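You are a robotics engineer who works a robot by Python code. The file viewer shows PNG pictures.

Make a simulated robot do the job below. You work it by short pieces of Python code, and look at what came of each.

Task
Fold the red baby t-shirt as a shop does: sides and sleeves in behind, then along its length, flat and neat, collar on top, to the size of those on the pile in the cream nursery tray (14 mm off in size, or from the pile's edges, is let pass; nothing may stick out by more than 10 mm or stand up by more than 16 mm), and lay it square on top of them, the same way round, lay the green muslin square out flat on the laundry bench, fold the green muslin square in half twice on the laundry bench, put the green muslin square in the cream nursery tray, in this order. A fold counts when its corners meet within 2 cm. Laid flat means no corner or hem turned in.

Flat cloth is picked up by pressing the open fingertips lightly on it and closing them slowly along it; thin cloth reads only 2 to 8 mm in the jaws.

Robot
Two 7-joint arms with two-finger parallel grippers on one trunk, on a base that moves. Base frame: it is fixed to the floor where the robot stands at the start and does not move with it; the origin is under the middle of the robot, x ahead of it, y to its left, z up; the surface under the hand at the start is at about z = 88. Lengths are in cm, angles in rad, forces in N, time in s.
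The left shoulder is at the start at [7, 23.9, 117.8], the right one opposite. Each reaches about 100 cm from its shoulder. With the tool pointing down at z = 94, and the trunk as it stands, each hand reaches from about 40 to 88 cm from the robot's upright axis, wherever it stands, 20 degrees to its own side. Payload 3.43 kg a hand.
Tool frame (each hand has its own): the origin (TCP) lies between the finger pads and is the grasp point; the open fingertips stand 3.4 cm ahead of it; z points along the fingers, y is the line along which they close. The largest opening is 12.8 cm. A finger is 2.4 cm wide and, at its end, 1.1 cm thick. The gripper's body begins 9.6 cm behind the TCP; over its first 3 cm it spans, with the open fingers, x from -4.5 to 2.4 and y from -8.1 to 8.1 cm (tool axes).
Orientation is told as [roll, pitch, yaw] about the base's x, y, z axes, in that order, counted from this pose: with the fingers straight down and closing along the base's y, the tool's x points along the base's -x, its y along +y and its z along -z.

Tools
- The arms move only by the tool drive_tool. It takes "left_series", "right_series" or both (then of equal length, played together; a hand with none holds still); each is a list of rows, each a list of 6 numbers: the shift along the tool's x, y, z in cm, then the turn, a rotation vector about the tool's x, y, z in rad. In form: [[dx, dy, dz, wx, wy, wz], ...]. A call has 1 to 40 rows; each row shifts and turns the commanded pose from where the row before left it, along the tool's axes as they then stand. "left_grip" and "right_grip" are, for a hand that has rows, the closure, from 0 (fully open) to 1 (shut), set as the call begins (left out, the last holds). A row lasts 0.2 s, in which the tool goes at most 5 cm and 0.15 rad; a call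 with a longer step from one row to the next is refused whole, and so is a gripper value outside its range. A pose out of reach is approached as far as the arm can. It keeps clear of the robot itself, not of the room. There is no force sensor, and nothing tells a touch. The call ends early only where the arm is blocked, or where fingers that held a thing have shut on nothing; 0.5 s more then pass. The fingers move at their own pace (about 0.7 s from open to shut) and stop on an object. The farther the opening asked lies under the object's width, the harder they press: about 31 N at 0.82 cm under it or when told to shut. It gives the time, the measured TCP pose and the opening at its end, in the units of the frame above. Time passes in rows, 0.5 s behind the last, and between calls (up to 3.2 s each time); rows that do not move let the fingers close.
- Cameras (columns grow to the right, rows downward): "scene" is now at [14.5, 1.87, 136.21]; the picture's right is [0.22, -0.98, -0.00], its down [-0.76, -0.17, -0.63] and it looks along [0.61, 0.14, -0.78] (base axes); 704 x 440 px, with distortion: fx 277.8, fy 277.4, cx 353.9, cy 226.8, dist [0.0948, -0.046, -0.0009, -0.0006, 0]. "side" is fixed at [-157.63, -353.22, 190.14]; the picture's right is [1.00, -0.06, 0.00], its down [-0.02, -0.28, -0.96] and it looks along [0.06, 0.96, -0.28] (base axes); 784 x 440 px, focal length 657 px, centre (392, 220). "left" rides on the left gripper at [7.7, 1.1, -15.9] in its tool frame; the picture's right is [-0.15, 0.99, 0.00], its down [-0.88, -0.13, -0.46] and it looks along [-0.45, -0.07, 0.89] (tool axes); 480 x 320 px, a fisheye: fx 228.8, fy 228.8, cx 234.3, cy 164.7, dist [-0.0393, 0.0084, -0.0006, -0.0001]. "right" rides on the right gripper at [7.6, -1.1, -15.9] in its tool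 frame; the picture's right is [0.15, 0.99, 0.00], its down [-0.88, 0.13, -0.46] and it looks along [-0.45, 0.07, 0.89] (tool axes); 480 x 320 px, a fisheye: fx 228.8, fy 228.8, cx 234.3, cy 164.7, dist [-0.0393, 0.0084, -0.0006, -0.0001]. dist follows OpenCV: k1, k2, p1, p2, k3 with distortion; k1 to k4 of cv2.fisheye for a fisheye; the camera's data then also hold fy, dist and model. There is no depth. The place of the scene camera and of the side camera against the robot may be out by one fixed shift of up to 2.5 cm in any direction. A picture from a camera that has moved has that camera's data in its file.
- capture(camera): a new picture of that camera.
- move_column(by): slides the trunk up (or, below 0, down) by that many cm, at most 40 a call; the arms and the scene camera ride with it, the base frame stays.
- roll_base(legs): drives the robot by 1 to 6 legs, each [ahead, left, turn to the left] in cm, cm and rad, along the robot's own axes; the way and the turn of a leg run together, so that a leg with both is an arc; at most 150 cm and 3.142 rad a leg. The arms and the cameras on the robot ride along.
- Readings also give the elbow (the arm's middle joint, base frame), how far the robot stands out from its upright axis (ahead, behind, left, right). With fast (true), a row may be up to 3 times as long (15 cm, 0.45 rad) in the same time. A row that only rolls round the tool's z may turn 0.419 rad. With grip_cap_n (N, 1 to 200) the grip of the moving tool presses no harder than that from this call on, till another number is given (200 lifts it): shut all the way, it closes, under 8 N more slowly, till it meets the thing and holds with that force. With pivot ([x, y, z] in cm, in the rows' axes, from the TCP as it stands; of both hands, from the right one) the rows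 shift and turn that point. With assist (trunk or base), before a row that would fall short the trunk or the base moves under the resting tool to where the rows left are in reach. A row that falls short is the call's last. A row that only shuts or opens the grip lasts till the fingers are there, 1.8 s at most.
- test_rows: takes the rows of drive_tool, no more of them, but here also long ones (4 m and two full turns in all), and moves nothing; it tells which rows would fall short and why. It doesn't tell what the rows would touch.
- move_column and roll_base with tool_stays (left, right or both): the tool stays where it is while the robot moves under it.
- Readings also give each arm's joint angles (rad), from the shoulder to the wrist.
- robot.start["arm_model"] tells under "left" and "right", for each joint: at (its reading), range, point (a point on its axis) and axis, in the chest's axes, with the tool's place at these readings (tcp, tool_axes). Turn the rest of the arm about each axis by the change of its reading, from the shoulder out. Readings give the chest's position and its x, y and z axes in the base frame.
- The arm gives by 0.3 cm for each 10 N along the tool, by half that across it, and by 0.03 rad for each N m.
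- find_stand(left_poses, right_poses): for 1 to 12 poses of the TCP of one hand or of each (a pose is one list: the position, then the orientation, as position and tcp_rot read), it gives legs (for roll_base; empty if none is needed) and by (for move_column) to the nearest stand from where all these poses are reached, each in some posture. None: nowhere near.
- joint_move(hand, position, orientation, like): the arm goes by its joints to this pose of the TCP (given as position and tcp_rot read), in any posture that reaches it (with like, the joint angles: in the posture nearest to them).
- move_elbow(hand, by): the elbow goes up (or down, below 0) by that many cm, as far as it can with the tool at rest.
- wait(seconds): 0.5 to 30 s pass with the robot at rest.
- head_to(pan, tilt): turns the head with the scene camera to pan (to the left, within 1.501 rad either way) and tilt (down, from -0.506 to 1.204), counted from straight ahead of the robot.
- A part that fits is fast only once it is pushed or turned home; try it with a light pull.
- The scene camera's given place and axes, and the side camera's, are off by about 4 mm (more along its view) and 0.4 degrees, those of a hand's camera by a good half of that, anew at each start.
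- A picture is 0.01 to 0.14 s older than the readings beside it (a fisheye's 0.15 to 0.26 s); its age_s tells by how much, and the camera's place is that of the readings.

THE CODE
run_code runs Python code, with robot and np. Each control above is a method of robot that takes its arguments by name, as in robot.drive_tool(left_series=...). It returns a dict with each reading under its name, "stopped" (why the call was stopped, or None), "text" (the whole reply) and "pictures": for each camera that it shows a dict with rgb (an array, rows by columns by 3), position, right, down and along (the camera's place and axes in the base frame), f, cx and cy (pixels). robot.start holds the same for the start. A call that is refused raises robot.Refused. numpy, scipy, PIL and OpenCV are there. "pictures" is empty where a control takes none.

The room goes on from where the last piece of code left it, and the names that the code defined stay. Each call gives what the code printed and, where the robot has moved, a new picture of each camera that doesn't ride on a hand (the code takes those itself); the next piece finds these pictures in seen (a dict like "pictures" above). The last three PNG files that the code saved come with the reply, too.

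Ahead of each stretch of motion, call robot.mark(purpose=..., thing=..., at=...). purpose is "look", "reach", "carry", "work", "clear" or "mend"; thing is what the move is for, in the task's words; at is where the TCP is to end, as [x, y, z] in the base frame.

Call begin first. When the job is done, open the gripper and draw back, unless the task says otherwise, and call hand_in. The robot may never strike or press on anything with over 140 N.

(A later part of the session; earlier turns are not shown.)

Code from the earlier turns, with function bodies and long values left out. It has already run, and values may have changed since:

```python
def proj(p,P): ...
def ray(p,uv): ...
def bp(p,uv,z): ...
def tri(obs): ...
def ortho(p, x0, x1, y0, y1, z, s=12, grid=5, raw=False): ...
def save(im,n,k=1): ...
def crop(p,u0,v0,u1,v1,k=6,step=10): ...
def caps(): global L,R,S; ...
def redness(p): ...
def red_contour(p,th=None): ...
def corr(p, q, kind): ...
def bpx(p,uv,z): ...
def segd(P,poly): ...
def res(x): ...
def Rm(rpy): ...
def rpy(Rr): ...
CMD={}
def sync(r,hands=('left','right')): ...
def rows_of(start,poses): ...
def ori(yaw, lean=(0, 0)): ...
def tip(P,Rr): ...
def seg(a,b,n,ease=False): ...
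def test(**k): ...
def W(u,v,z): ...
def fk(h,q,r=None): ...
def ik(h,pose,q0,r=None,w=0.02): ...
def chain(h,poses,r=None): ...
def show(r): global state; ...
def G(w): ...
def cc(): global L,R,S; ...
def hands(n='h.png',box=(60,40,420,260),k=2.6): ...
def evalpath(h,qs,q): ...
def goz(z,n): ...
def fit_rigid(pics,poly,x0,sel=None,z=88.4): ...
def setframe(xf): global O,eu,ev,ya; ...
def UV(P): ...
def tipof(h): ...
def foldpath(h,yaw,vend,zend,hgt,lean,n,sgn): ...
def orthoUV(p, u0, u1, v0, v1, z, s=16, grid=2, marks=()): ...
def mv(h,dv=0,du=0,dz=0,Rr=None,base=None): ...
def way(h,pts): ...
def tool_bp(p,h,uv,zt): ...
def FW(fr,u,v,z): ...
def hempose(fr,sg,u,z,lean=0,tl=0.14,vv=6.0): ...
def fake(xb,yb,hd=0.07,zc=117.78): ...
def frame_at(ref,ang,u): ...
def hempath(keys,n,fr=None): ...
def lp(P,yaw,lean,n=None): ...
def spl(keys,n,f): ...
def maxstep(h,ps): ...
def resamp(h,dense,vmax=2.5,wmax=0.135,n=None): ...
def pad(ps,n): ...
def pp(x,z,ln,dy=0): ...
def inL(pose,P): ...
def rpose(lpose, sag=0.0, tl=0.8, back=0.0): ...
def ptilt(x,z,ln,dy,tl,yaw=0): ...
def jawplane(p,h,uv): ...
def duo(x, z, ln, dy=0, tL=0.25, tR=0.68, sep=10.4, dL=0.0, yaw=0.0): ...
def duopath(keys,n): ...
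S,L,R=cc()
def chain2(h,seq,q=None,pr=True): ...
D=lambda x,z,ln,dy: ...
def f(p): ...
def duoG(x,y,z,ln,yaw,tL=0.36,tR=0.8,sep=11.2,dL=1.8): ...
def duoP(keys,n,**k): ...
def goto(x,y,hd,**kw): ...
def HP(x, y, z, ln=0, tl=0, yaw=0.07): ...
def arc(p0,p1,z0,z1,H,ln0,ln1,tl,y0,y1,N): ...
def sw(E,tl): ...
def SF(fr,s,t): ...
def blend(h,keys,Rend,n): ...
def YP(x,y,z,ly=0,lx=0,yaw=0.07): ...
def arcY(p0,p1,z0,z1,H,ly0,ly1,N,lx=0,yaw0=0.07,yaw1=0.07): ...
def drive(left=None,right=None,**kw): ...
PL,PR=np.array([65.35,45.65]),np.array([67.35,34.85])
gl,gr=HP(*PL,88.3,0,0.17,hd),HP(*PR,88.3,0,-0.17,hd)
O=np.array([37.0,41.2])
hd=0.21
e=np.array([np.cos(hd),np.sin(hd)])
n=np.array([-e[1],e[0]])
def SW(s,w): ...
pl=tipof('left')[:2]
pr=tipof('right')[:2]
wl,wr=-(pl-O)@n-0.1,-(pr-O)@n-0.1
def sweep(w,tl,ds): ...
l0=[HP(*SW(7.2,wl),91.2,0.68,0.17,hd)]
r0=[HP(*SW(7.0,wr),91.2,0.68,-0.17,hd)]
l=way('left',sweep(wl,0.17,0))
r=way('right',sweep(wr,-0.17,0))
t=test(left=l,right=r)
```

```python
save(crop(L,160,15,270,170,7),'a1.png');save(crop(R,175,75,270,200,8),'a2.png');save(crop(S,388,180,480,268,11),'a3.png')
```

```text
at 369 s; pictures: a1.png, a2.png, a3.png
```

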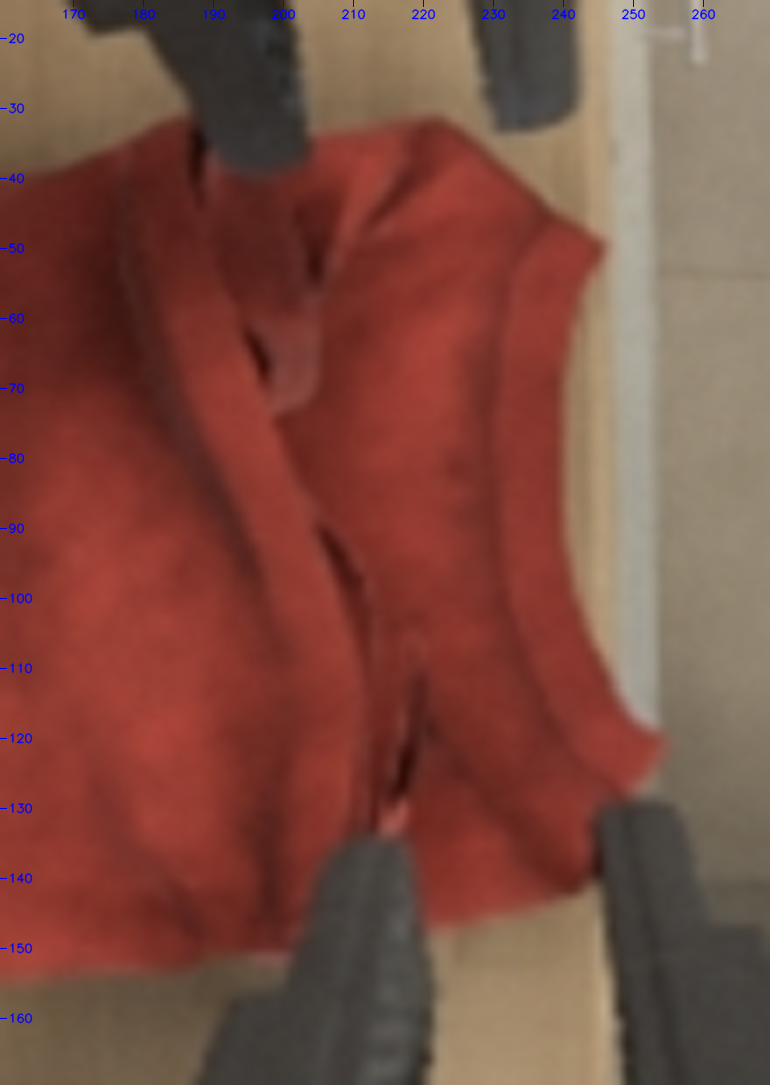

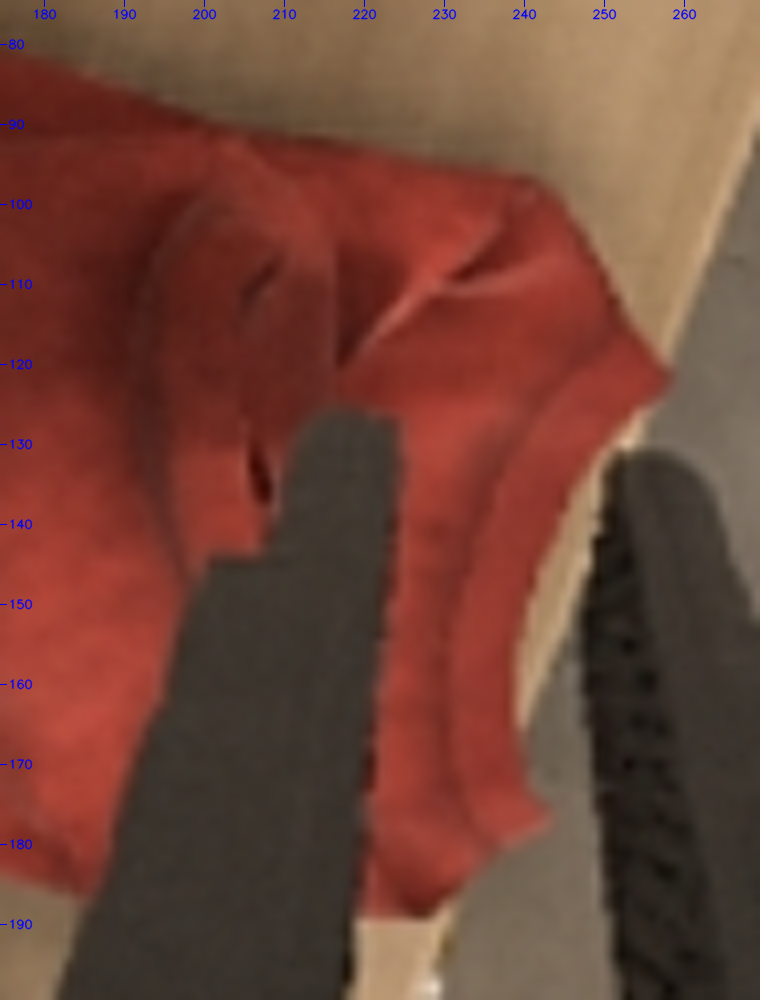

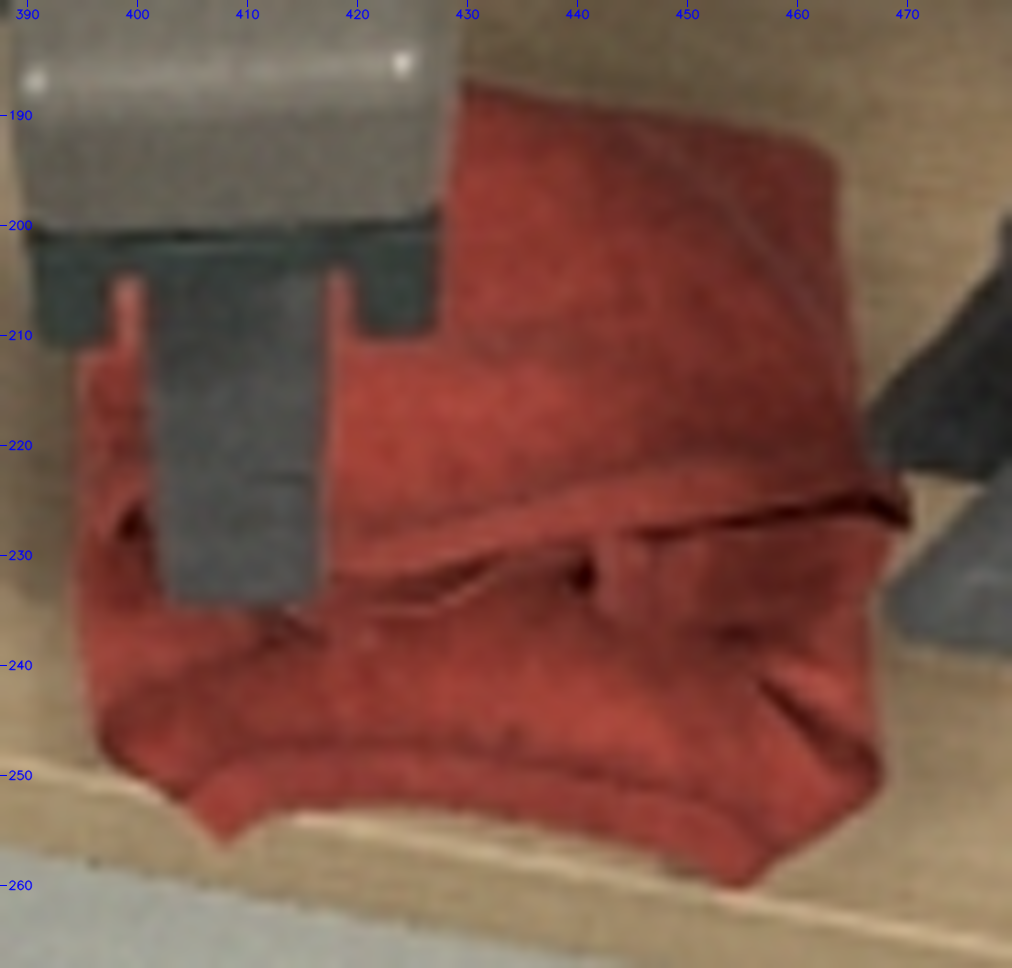

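```python
O=np.array([36.7,41.3])
r=way('right',[(HP(*SW(6.9,12.3),93,-0.1,-0.17,hd),3),(HP(*SW(6.9,12.3),89.6,-0.18,-0.17,hd),3)])
l=way('left',[(HP(*SW(5.5,1.0),94.5,0.0,0.22,hd),6)])
t=test(left=l,right=r)
robot.mark(purpose='mend',thing='red baby t-shirt',at=[float(v) for v in r[-1][0]])
drive(left=l,right=r)
drive(right=way('right',[(HP(*SW(5.9,12.3),89.35,-0.06,-0.17,hd),2)]),rw=4.2)
drive(right=way('right',[(HP(*SW(4.7,12.3),89.25,0.0,-0.17,hd),2)]),rw=6.6)
cc();hands('h.png',(60,0,420,240),2.2)
save(np.hstack([ortho(p_,30,60,22,50,89.2,20,grid=2) for p_ in (S,L,R)]),'o.png')
```

```text
every row is in reach
t 371.7 stop=None
 left tip [42.34 41.66 94.5 ] err [0.05 0.2  0.  ] rerr 0.004 w 2.23 q [ 1.79  0.46 -1.76  2.02 -1.46  1.19  0.1 ] elb [33.2, 80.1, 126.0]
 right tip [45.99 30.85 89.72] err [-0.03  0.16  0.12] rerr 0.009 w 2.15 q [ 1.72  0.54 -1.83  1.78  1.9  -1.31 -0.54] elb [38.7, -3.3, 122.9]
t 372.6 stop=None
 left tip [42.33 41.65 94.51] err [0.04 0.19 0.01] rerr 0.004 w 2.23 q [ 1.79  0.46 -1.76  2.02 -1.46  1.19  0.1 ] elb [33.2, 80.1, 126.0]
 right tip [45.06 30.65 89.46] err [0.02 0.15 0.12] rerr 0.003 w 4.15 q [ 1.74  0.59 -1.85  1.93  1.76 -1.22 -0.42] elb [37.8, -5.2, 123.4]
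t 373.9 stop=None
 left tip [42.34 41.66 94.51] err [0.05 0.2  0.01] rerr 0.006 w 2.23 q [ 1.79  0.46 -1.76  2.02 -1.46  1.19  0.1 ] elb [33.2, 80.1, 126.0]
 right tip [43.83 30.4  89.35] err [-0.05  0.15  0.1 ] rerr 0.006 w 6.57 q [ 1.75  0.62 -1.86  2.02  1.67 -1.18 -0.34] elb [37.2, -6.3, 123.6]
at 374 s; pictures: scene, side, h.png, o.png
```

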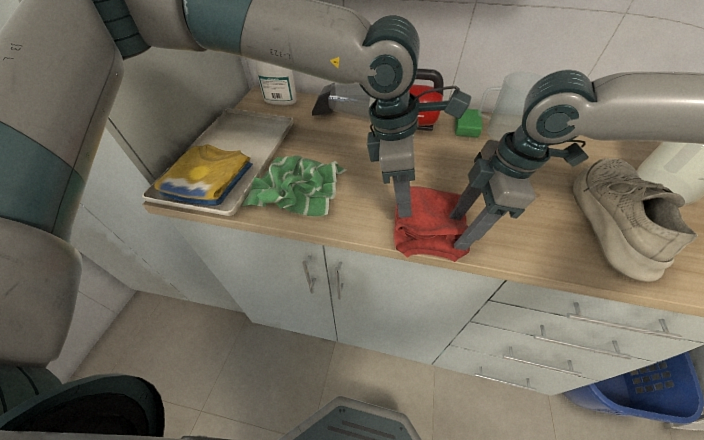

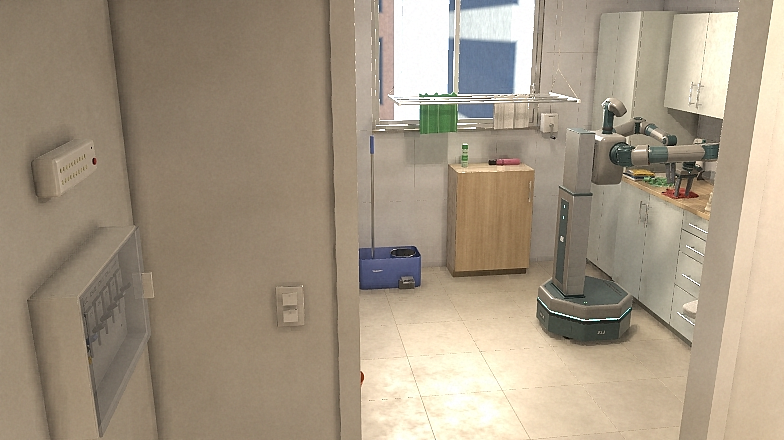

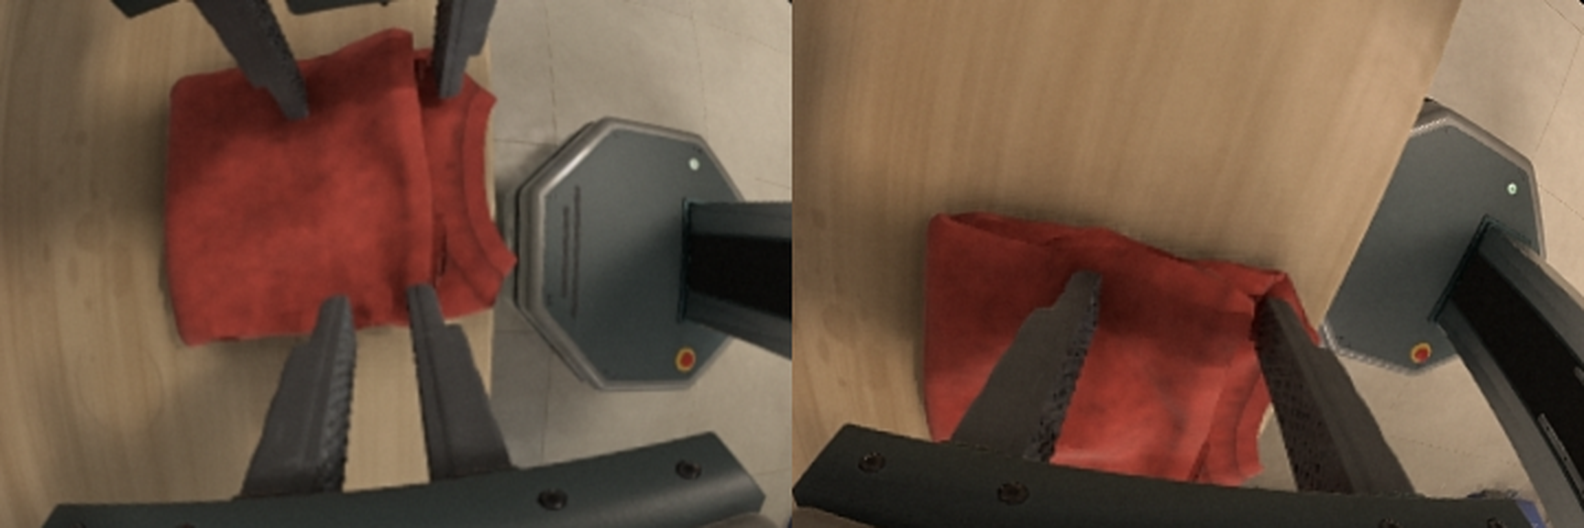

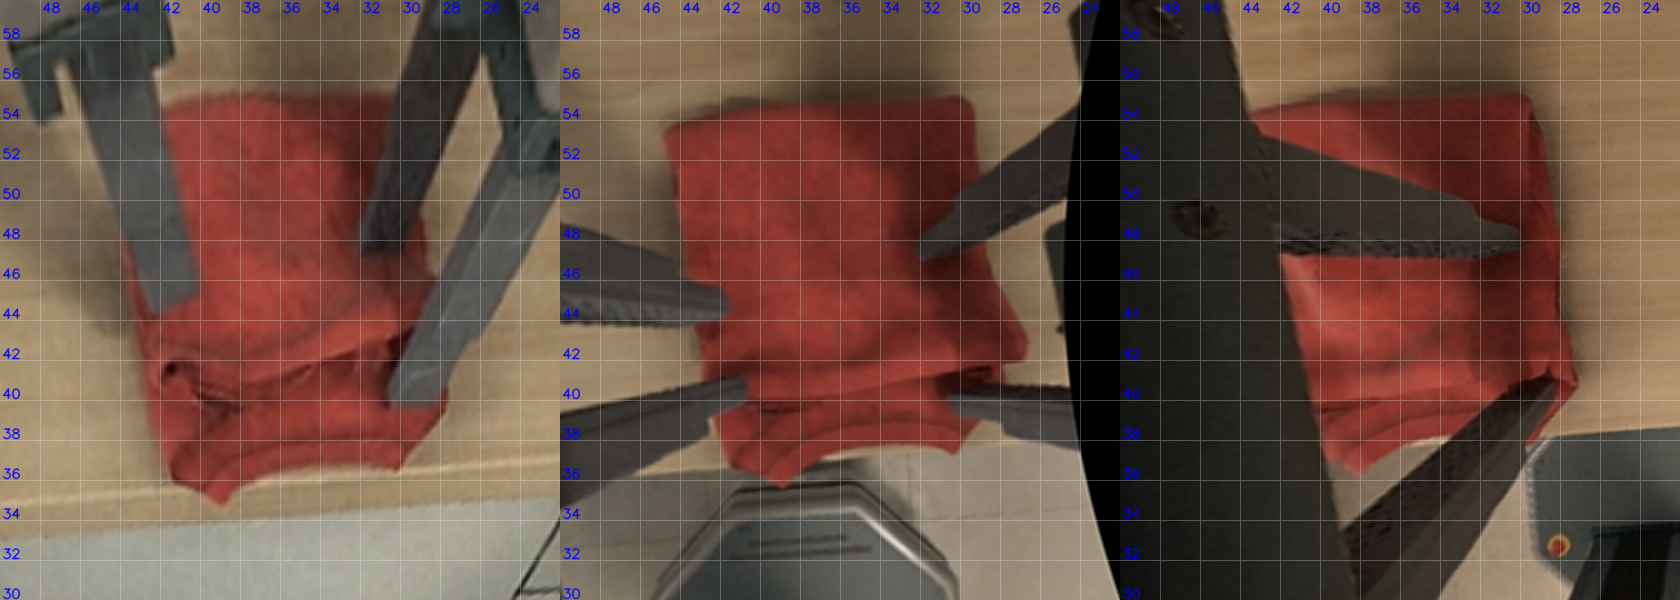

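```python
l=way('left',[(HP(*SW(5.2,1.5),91.5,0,0.17,hd),2),(HP(*SW(5.2,1.5),89.58,0,0.17,hd),2),(HP(*SW(5.2,1.5),89.55,0,0.17,hd),1),(HP(*SW(2.4,1.5),89.5,0,0.17,hd),4),(HP(*SW(2.4,1.5),89.5,0,0.17,hd),1)])
drive(left=l)
cc();hands('h.png',(60,0,420,240),2.2)
save(np.hstack([ortho(p_,30,60,22,50,89.2,20,grid=2) for p_ in (S,L,R)]),'o.png')
```

```text
t 376.4 stop=None
 left tip [39.37 40.5  89.57] err [0.01 0.18 0.07] rerr 0.008 w 2.23 q [ 1.74  0.41 -1.82  2.08 -1.56  1.17  0.22] elb [34.6, 77.9, 124.0]
 right tip [43.85 30.39 89.35] err [-0.03  0.14  0.1 ] rerr 0.006 w 6.57 q [ 1.75  0.62 -1.86  2.02  1.67 -1.18 -0.34] elb [37.2, -6.3, 123.6]
at 376 s; pictures: scene, side, h.png, o.png
```

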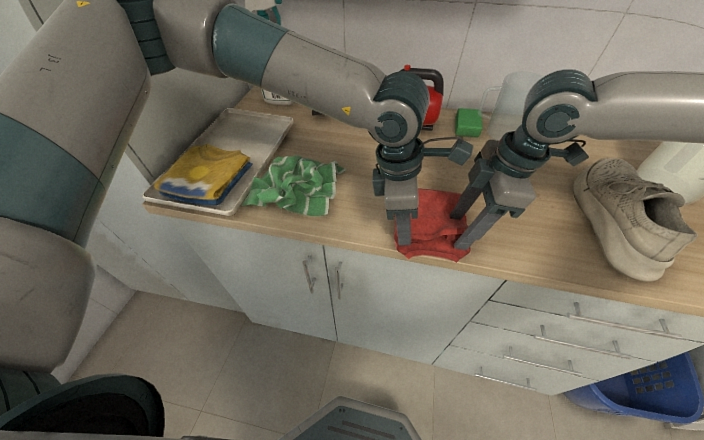

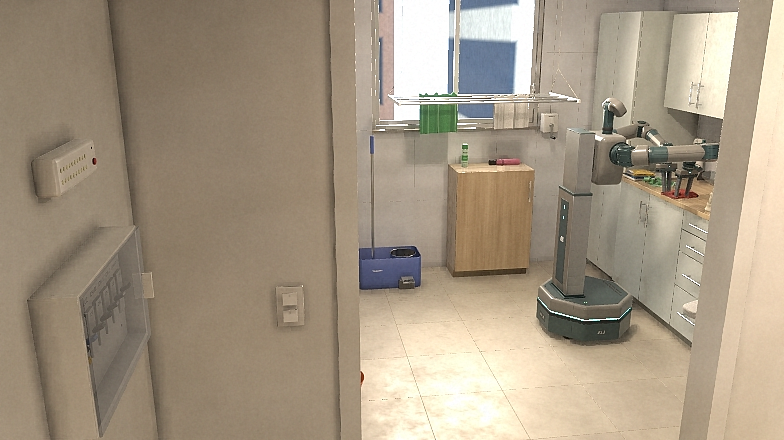

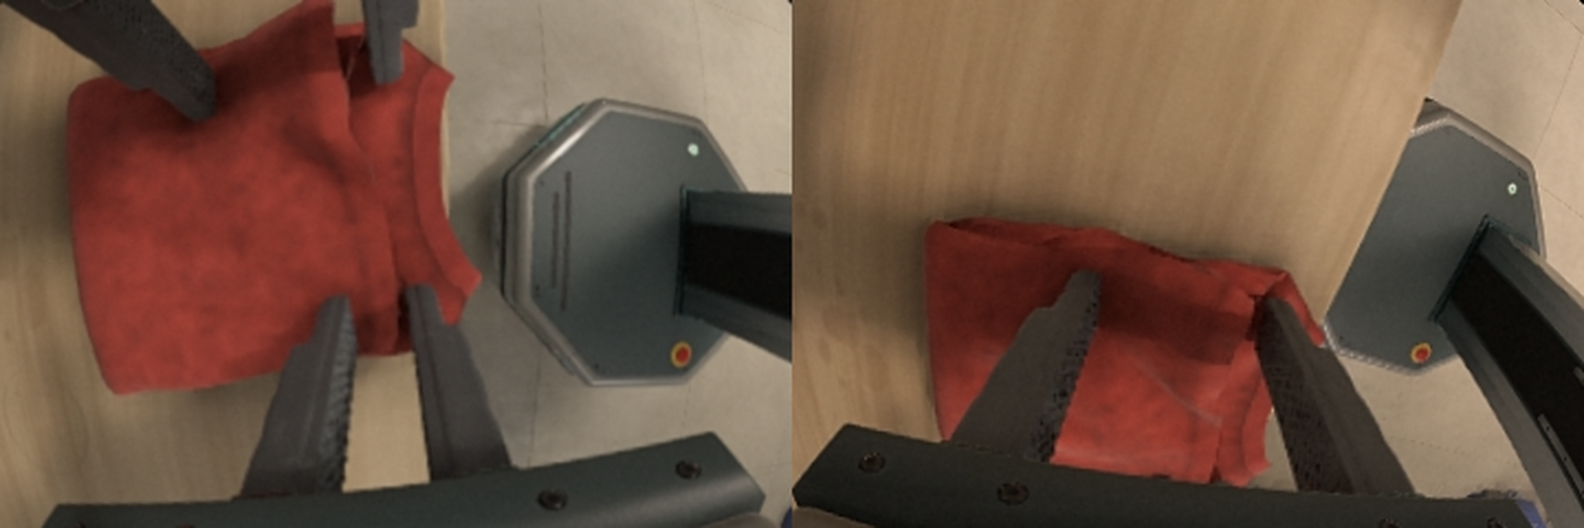

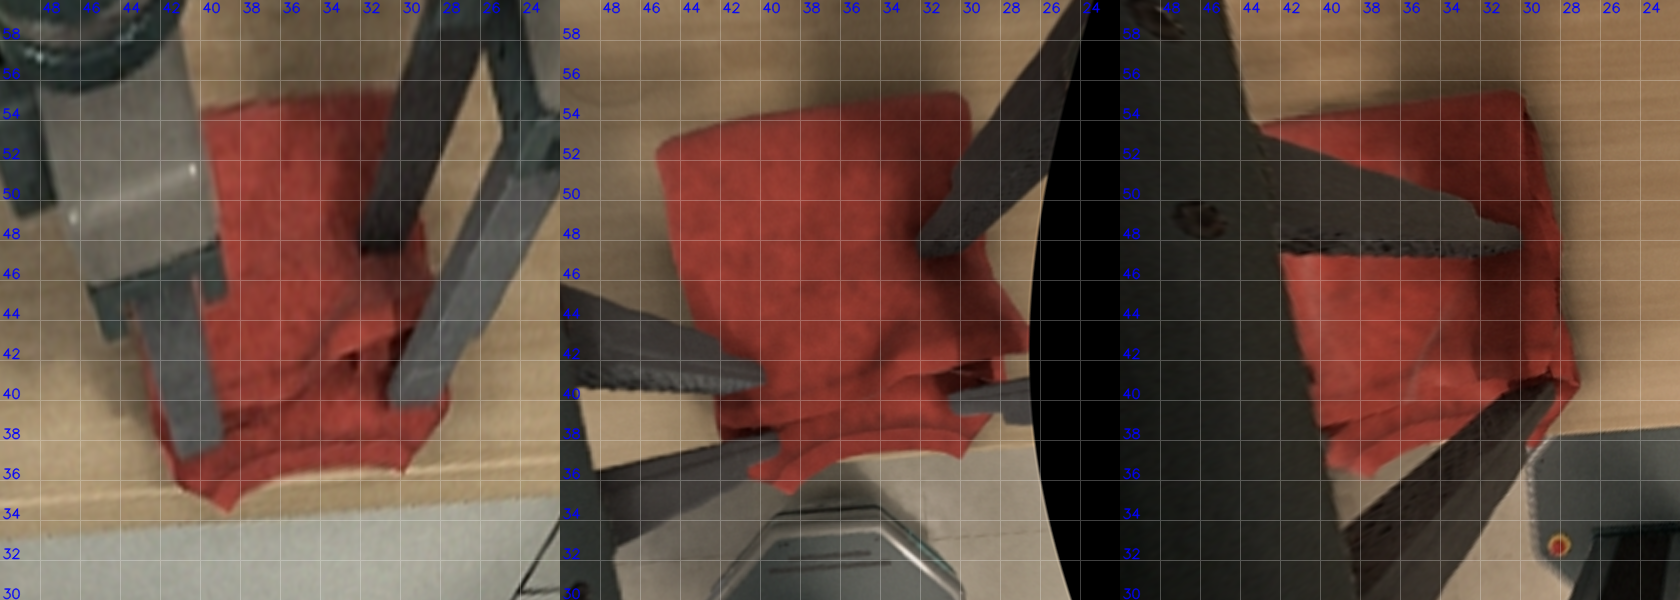

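```python
l=way('left',[(HP(*SW(0.5,1.5),89.45,0,0.17,hd),3),(HP(*SW(0.5,1.5),89.45,0,0.17,hd),1),(HP(*SW(0.7,1.5),92.5,0,0.17,hd),2),(HP(*SW(8,1.8),93.5,0,0.19,hd),3)])
r=[CMD['right']]*4+way('right',[(HP(*SW(4.7,12.3),93,0,-0.17,hd),2),(HP(*SW(8,12.0),93.5,0,-0.19,hd),3)])
drive(left=l,right=r)
cc();hands('h.png',(60,0,420,240),2.2)
save(np.hstack([ortho(p_,30,60,22,50,89.2,20,grid=2) for p_ in (S,L,R)]),'o.png')
```

```text
t 378.7 stop=None
 left tip [44.89 41.4  93.52] err [-0.01  0.19  0.02] rerr 0.004 w 2.23 q [ 1.78  0.42 -1.77  1.92 -1.44  1.21  0.03] elb [34.1, 78.5, 125.6]
 right tip [46.94 31.36 93.59] err [-0.09  0.15  0.09] rerr 0.007 w 6.57 q [ 1.8   0.59 -1.81  1.91  1.78 -1.23 -0.44] elb [37.3, -5.4, 125.6]
at 379 s; pictures: scene, side, h.png, o.png
```

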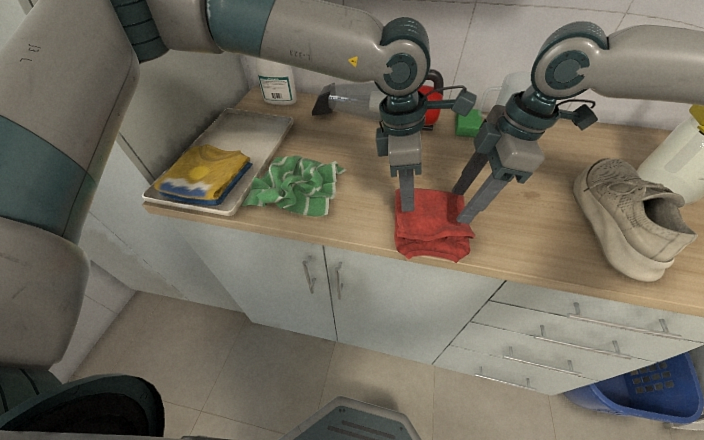

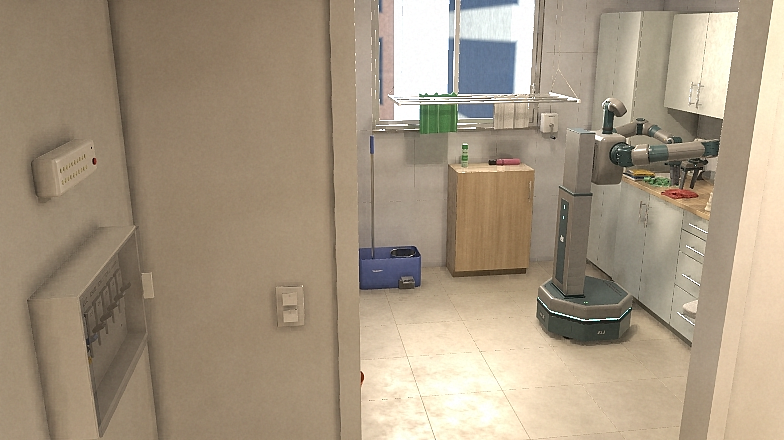

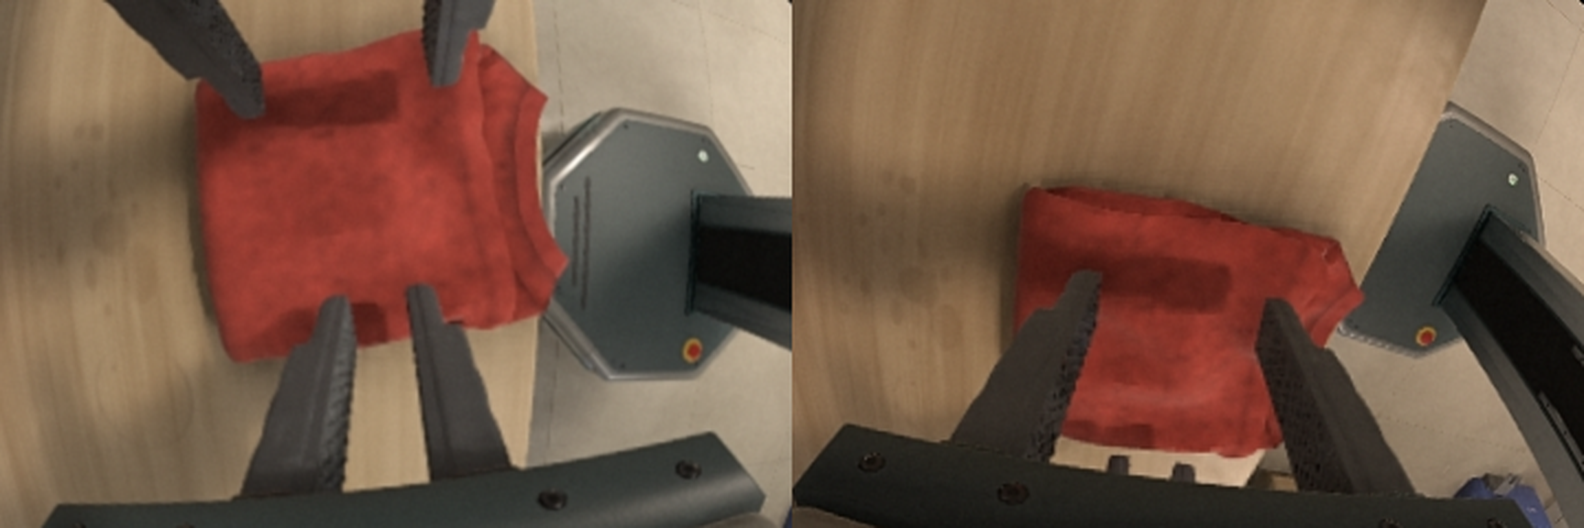

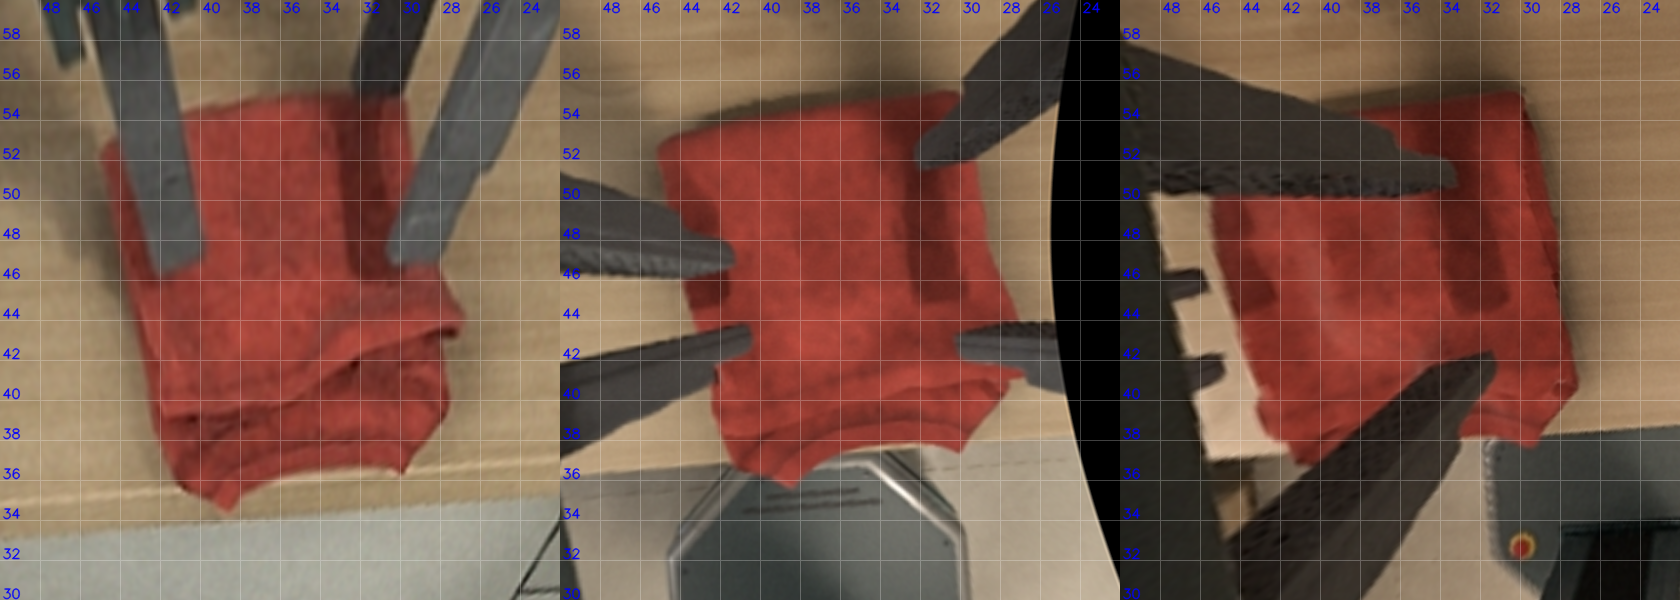

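```python
O=np.array([36.2,41.1])
l=way('left',[(HP(*SW(5.0,6.8),92.5,0,0.1,hd),3),(HP(*SW(5.0,6.8),89.55,0,0.05,hd),3),(HP(*SW(5.0,6.8),89.5,0,0.05,hd),1),(HP(*SW(2.4,6.8),89.35,0,0.05,hd),4)])
r=pad(way('right',[(HP(*SW(8,17.5),94,0,-0.3,hd),3)]),len(l))
t=test(left=l,right=r)
if 'every row' in t['text']: drive(left=l,right=r,rw=2.2,grip_cap_n=200)
cc();hands('h.png',(60,0,420,240),2.2)
save(np.hstack([ortho(p_,30,60,22,50,89.2,20,grid=2) for p_ in (S,L,R)]),'o.png')
```

```text
every row is in reach
t 381.9 stop=None
 left tip [39.98 35.05 89.36] err [0.02 0.11 0.01] rerr 0.006 w 2.23 q [ 1.76  0.19 -1.83  1.92 -1.48  1.25  0.25] elb [37.1, 69.2, 125.2]
 right tip [47.6  25.75 94.05] err [-0.07  0.12  0.06] rerr 0.009 w 2.19 q [ 1.78  0.77 -1.79  1.92  1.85 -1.21 -0.62] elb [33.7, -11.9, 123.9]
at 382 s; pictures: scene, side, h.png, o.png
```

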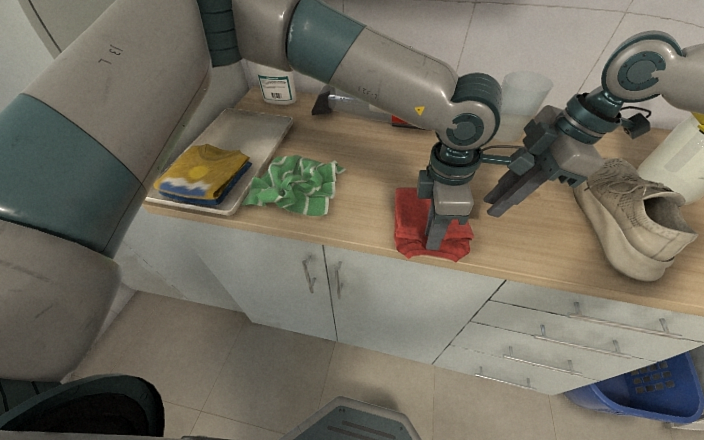

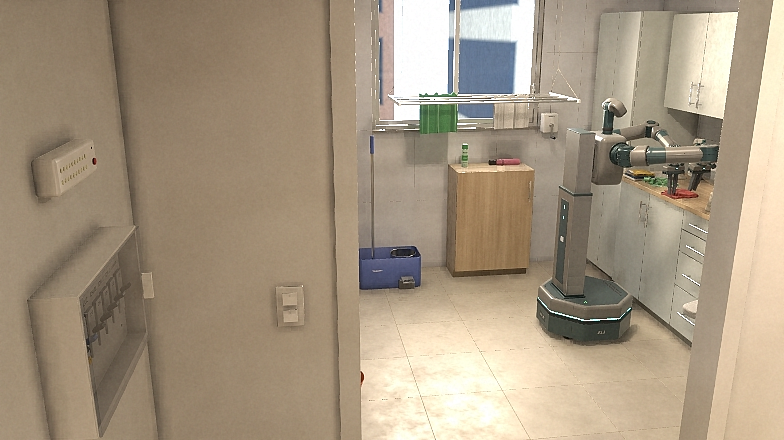

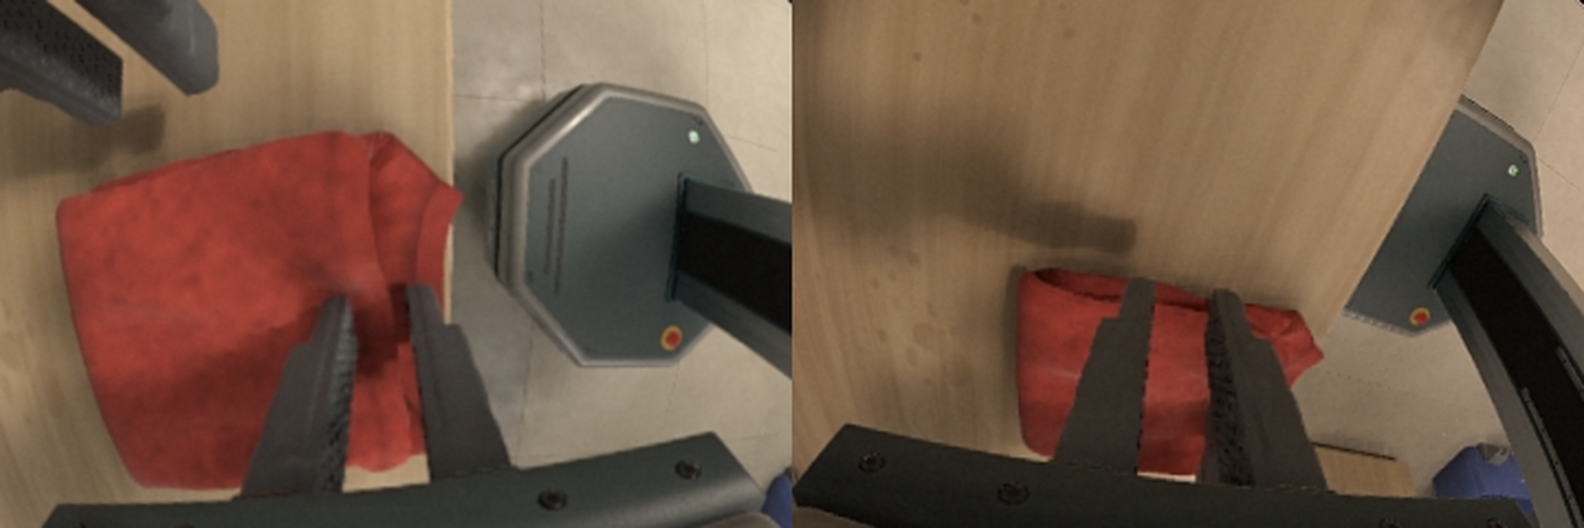

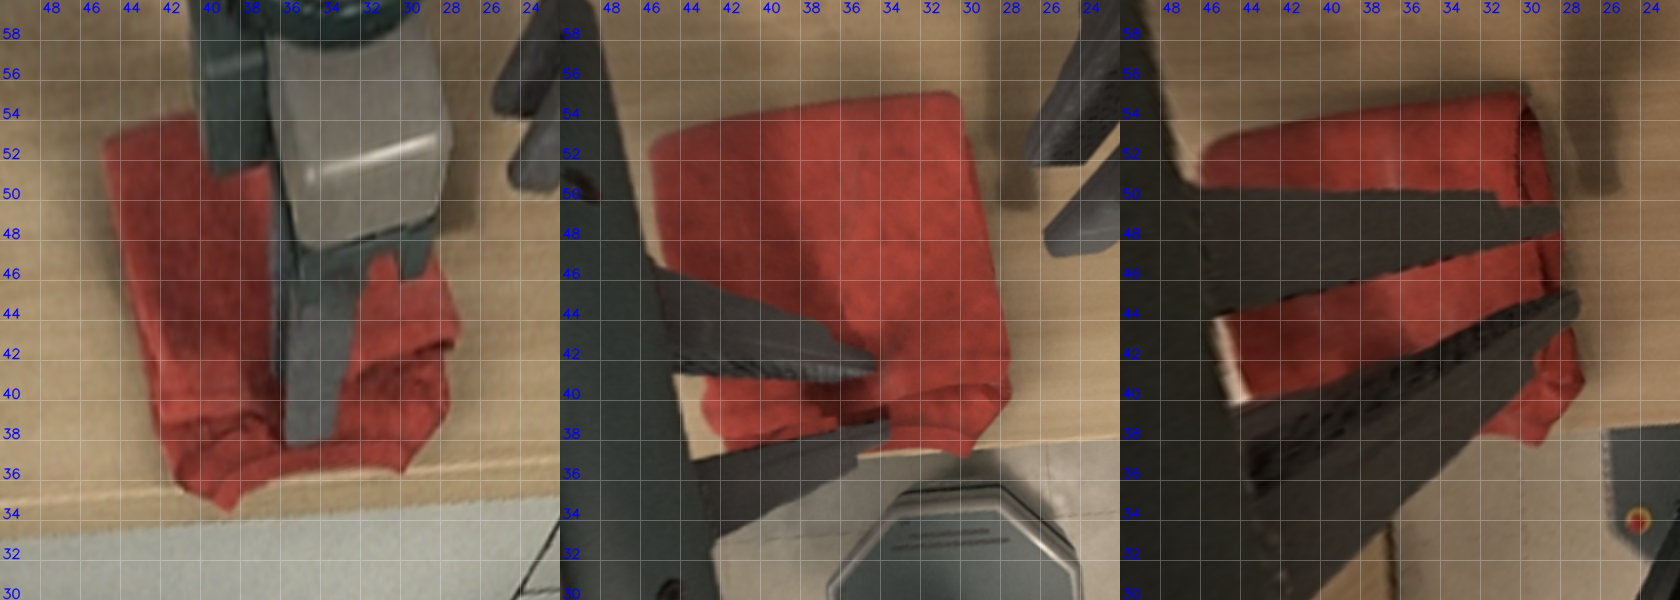

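```python
gl=HP(*SW(3.1,1.7),89.22,0.1,0.17,hd);gr=HP(*SW(3.0,12.5),89.27,0.1,-0.17,hd)
l=way('left',[(HP(*SW(2.4,6.8),91.5,0,0.08,hd),1),(HP(*SW(3.1,1.9),92,0.1,0.17,hd),3),(HP(*SW(3.1,1.7),91.5,0.1,0.17,hd),1),(gl,3)])
r=[CMD['right']]+way('right',[(HP(*SW(3.0,13.2),93.5,0.1,-0.2,hd),3),(HP(*SW(3.0,12.5),92.3,0.1,-0.17,hd),1),(gr,3)])
t=test(left=l,right=r)
if 'every row' in t['text']:
    robot.mark(purpose='mend',thing='red baby t-shirt',at=[float(v) for v in gl[0]])
    drive(left=l,right=r,lw=2.9,rw=3.4)
    drive(left=[gl]*9,right=[gr]*9,lw=0,rw=0,grip_cap_n=7)
    drive(left=way('left',[(HP(*SW(3.0,1.7),90.9,0.2,0.17,hd),2)]),right=way('right',[(HP(*SW(2.9,12.5),90.9,0.2,-0.17,hd),2)]),lw=0,rw=0,grip_cap_n=10)
cc();hands('h.png',(60,0,420,240),2.2)
save(np.hstack([ortho(p_,30,60,22,50,89.2,20,grid=2) for p_ in (S,L,R)]),'o.png')
```

```text
every row is in reach
t 384.1 stop=None
 left tip [39.52 40.29 89.2 ] err [-0.06  0.22 -0.02] rerr 0.005 w 2.94 q [ 1.76  0.38 -1.86  2.14 -1.69  1.16  0.34] elb [34.9, 76.9, 124.9]
 right tip [41.63 29.61 89.41] err [-0.12  0.11  0.14] rerr 0.008 w 3.40 q [ 1.77  0.66 -1.88  2.18  1.52 -1.14 -0.2 ] elb [36.2, -8.1, 124.1]
t 387.9 stop=None
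 left tip [39.54 40.36 89.23] err [-0.02  0.28  0.02] rerr 0.008 w 0.39 q [ 1.76  0.38 -1.86  2.13 -1.68  1.16  0.33] elb [34.8, 76.9, 124.9]
 right tip [41.64 29.6  89.38] err [-0.1   0.11  0.12] rerr 0.006 w 0.48 q [ 1.77  0.66 -1.88  2.18  1.52 -1.15 -0.2 ] elb [36.2, -8.0, 124.0]
t 389.6 stop=None
 left tip [39.42 40.28 90.91] err [-0.05  0.22  0.02] rerr 0.006 w 0.39 q [ 1.8   0.36 -1.86  2.21 -1.77  1.2   0.44] elb [34.8, 76.19, 126.6]
 right tip [41.48 29.57 90.92] err [-0.17  0.1   0.03] rerr 0.007 w 0.46 q [ 1.79  0.68 -1.87  2.27  1.41 -1.15 -0.11] elb [35.6, -8.8, 124.8]
at 390 s; pictures: scene, side, h.png, o.png
```

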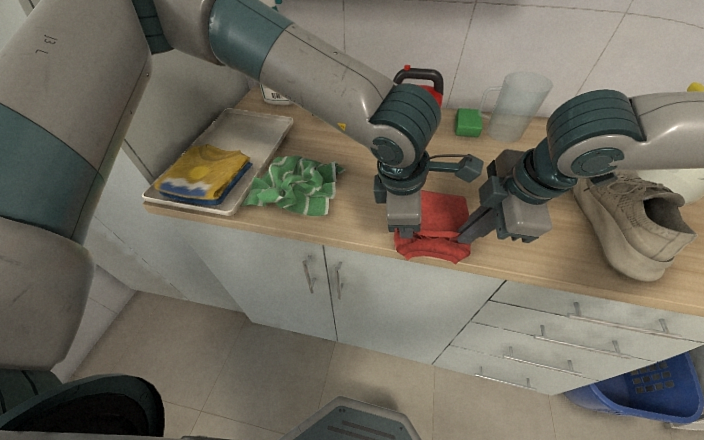

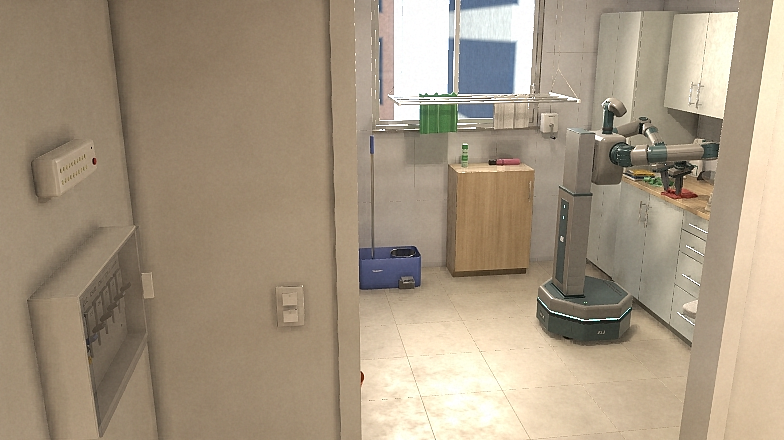

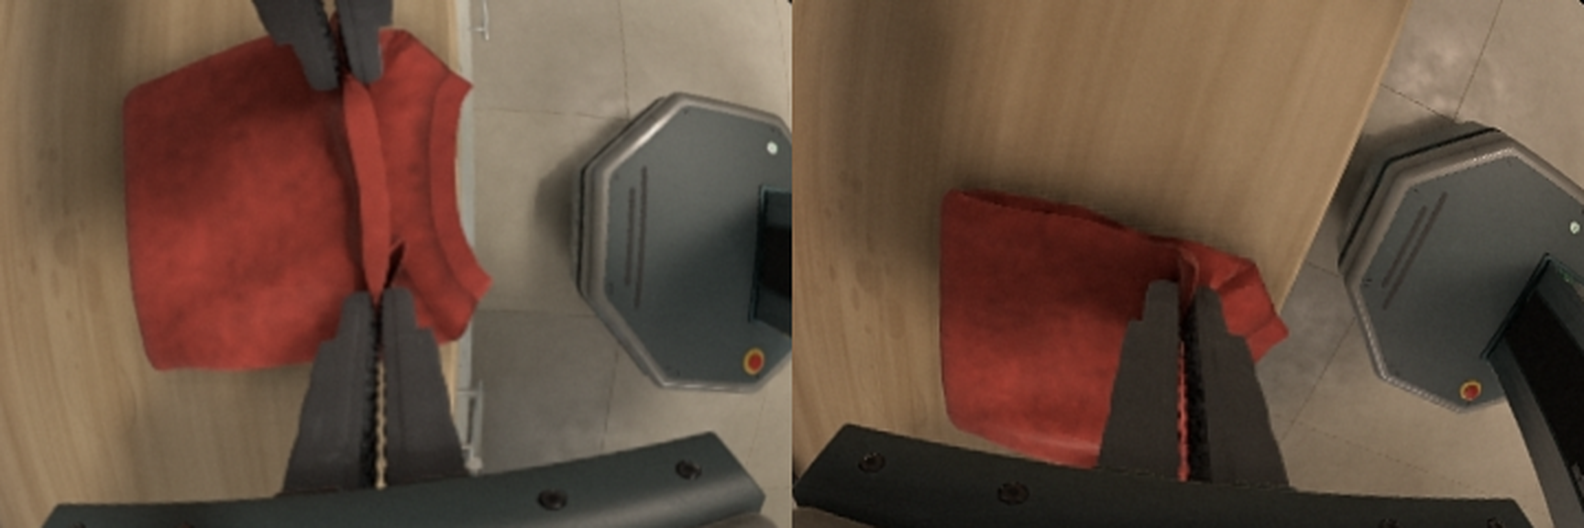

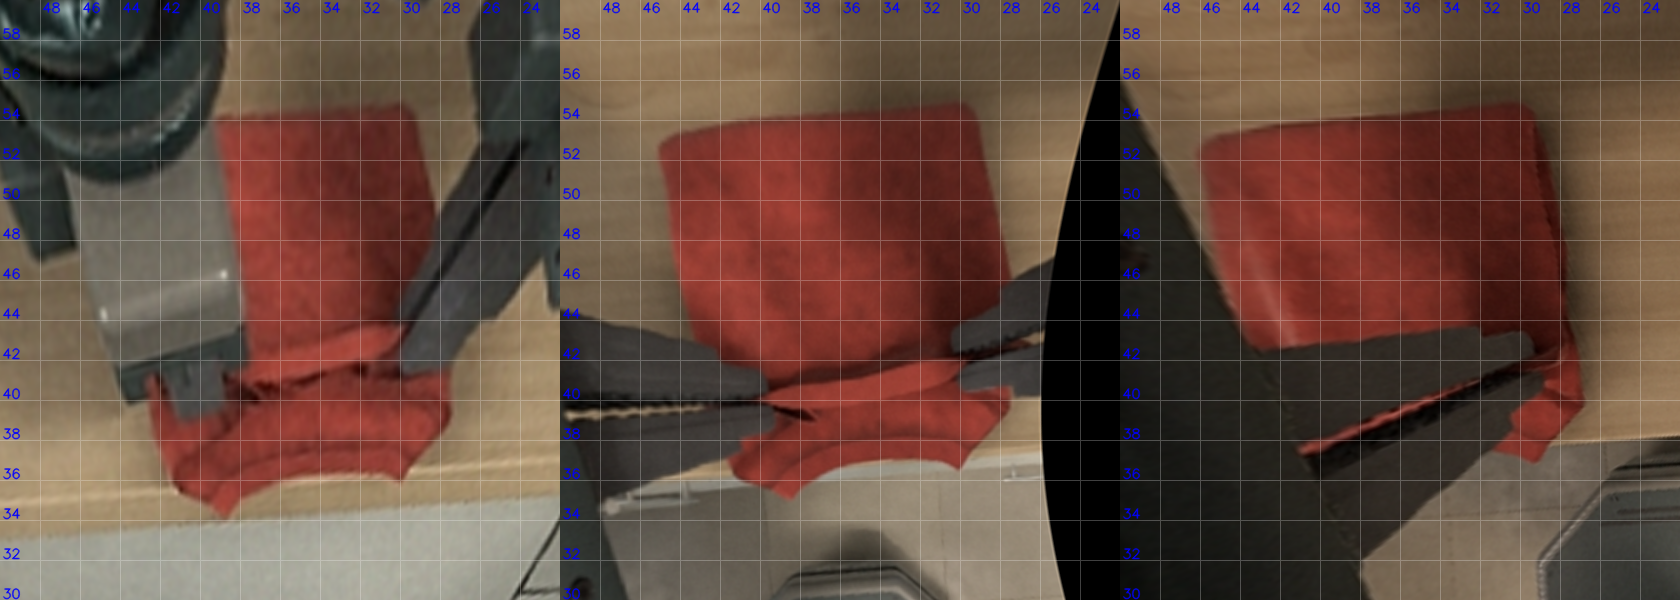

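```python
drive(left=way('left',[(HP(*SW(0.0,1.6),91.0,0.35,0.17,hd),4)]),right=way('right',[(HP(*SW(1.3,12.4),91.0,0.35,-0.17,hd),4)]))
cc();hands('h.png',(60,0,420,240),2.2)
save(np.hstack([ortho(p_,30,60,22,50,89.0,20,grid=2) for p_ in (S,L,R)]),'o.png')
```

```text
t 391.2 stop=None
 left tip [36.52 39.72 91.04] err [0.   0.2  0.04] rerr 0.007 w 0.38 q [ 1.83  0.28 -1.88  2.37 -1.97  1.31  0.7 ] elb [35.7, 72.9, 127.5]
 right tip [39.93 29.31 91.03] err [-0.13  0.09  0.03] rerr 0.008 w 0.45 q [ 1.78  0.7  -1.88  2.43  1.17 -1.19  0.08] elb [35.3, -9.6, 124.0]
at 391 s; pictures: scene, side, h.png, o.png
```

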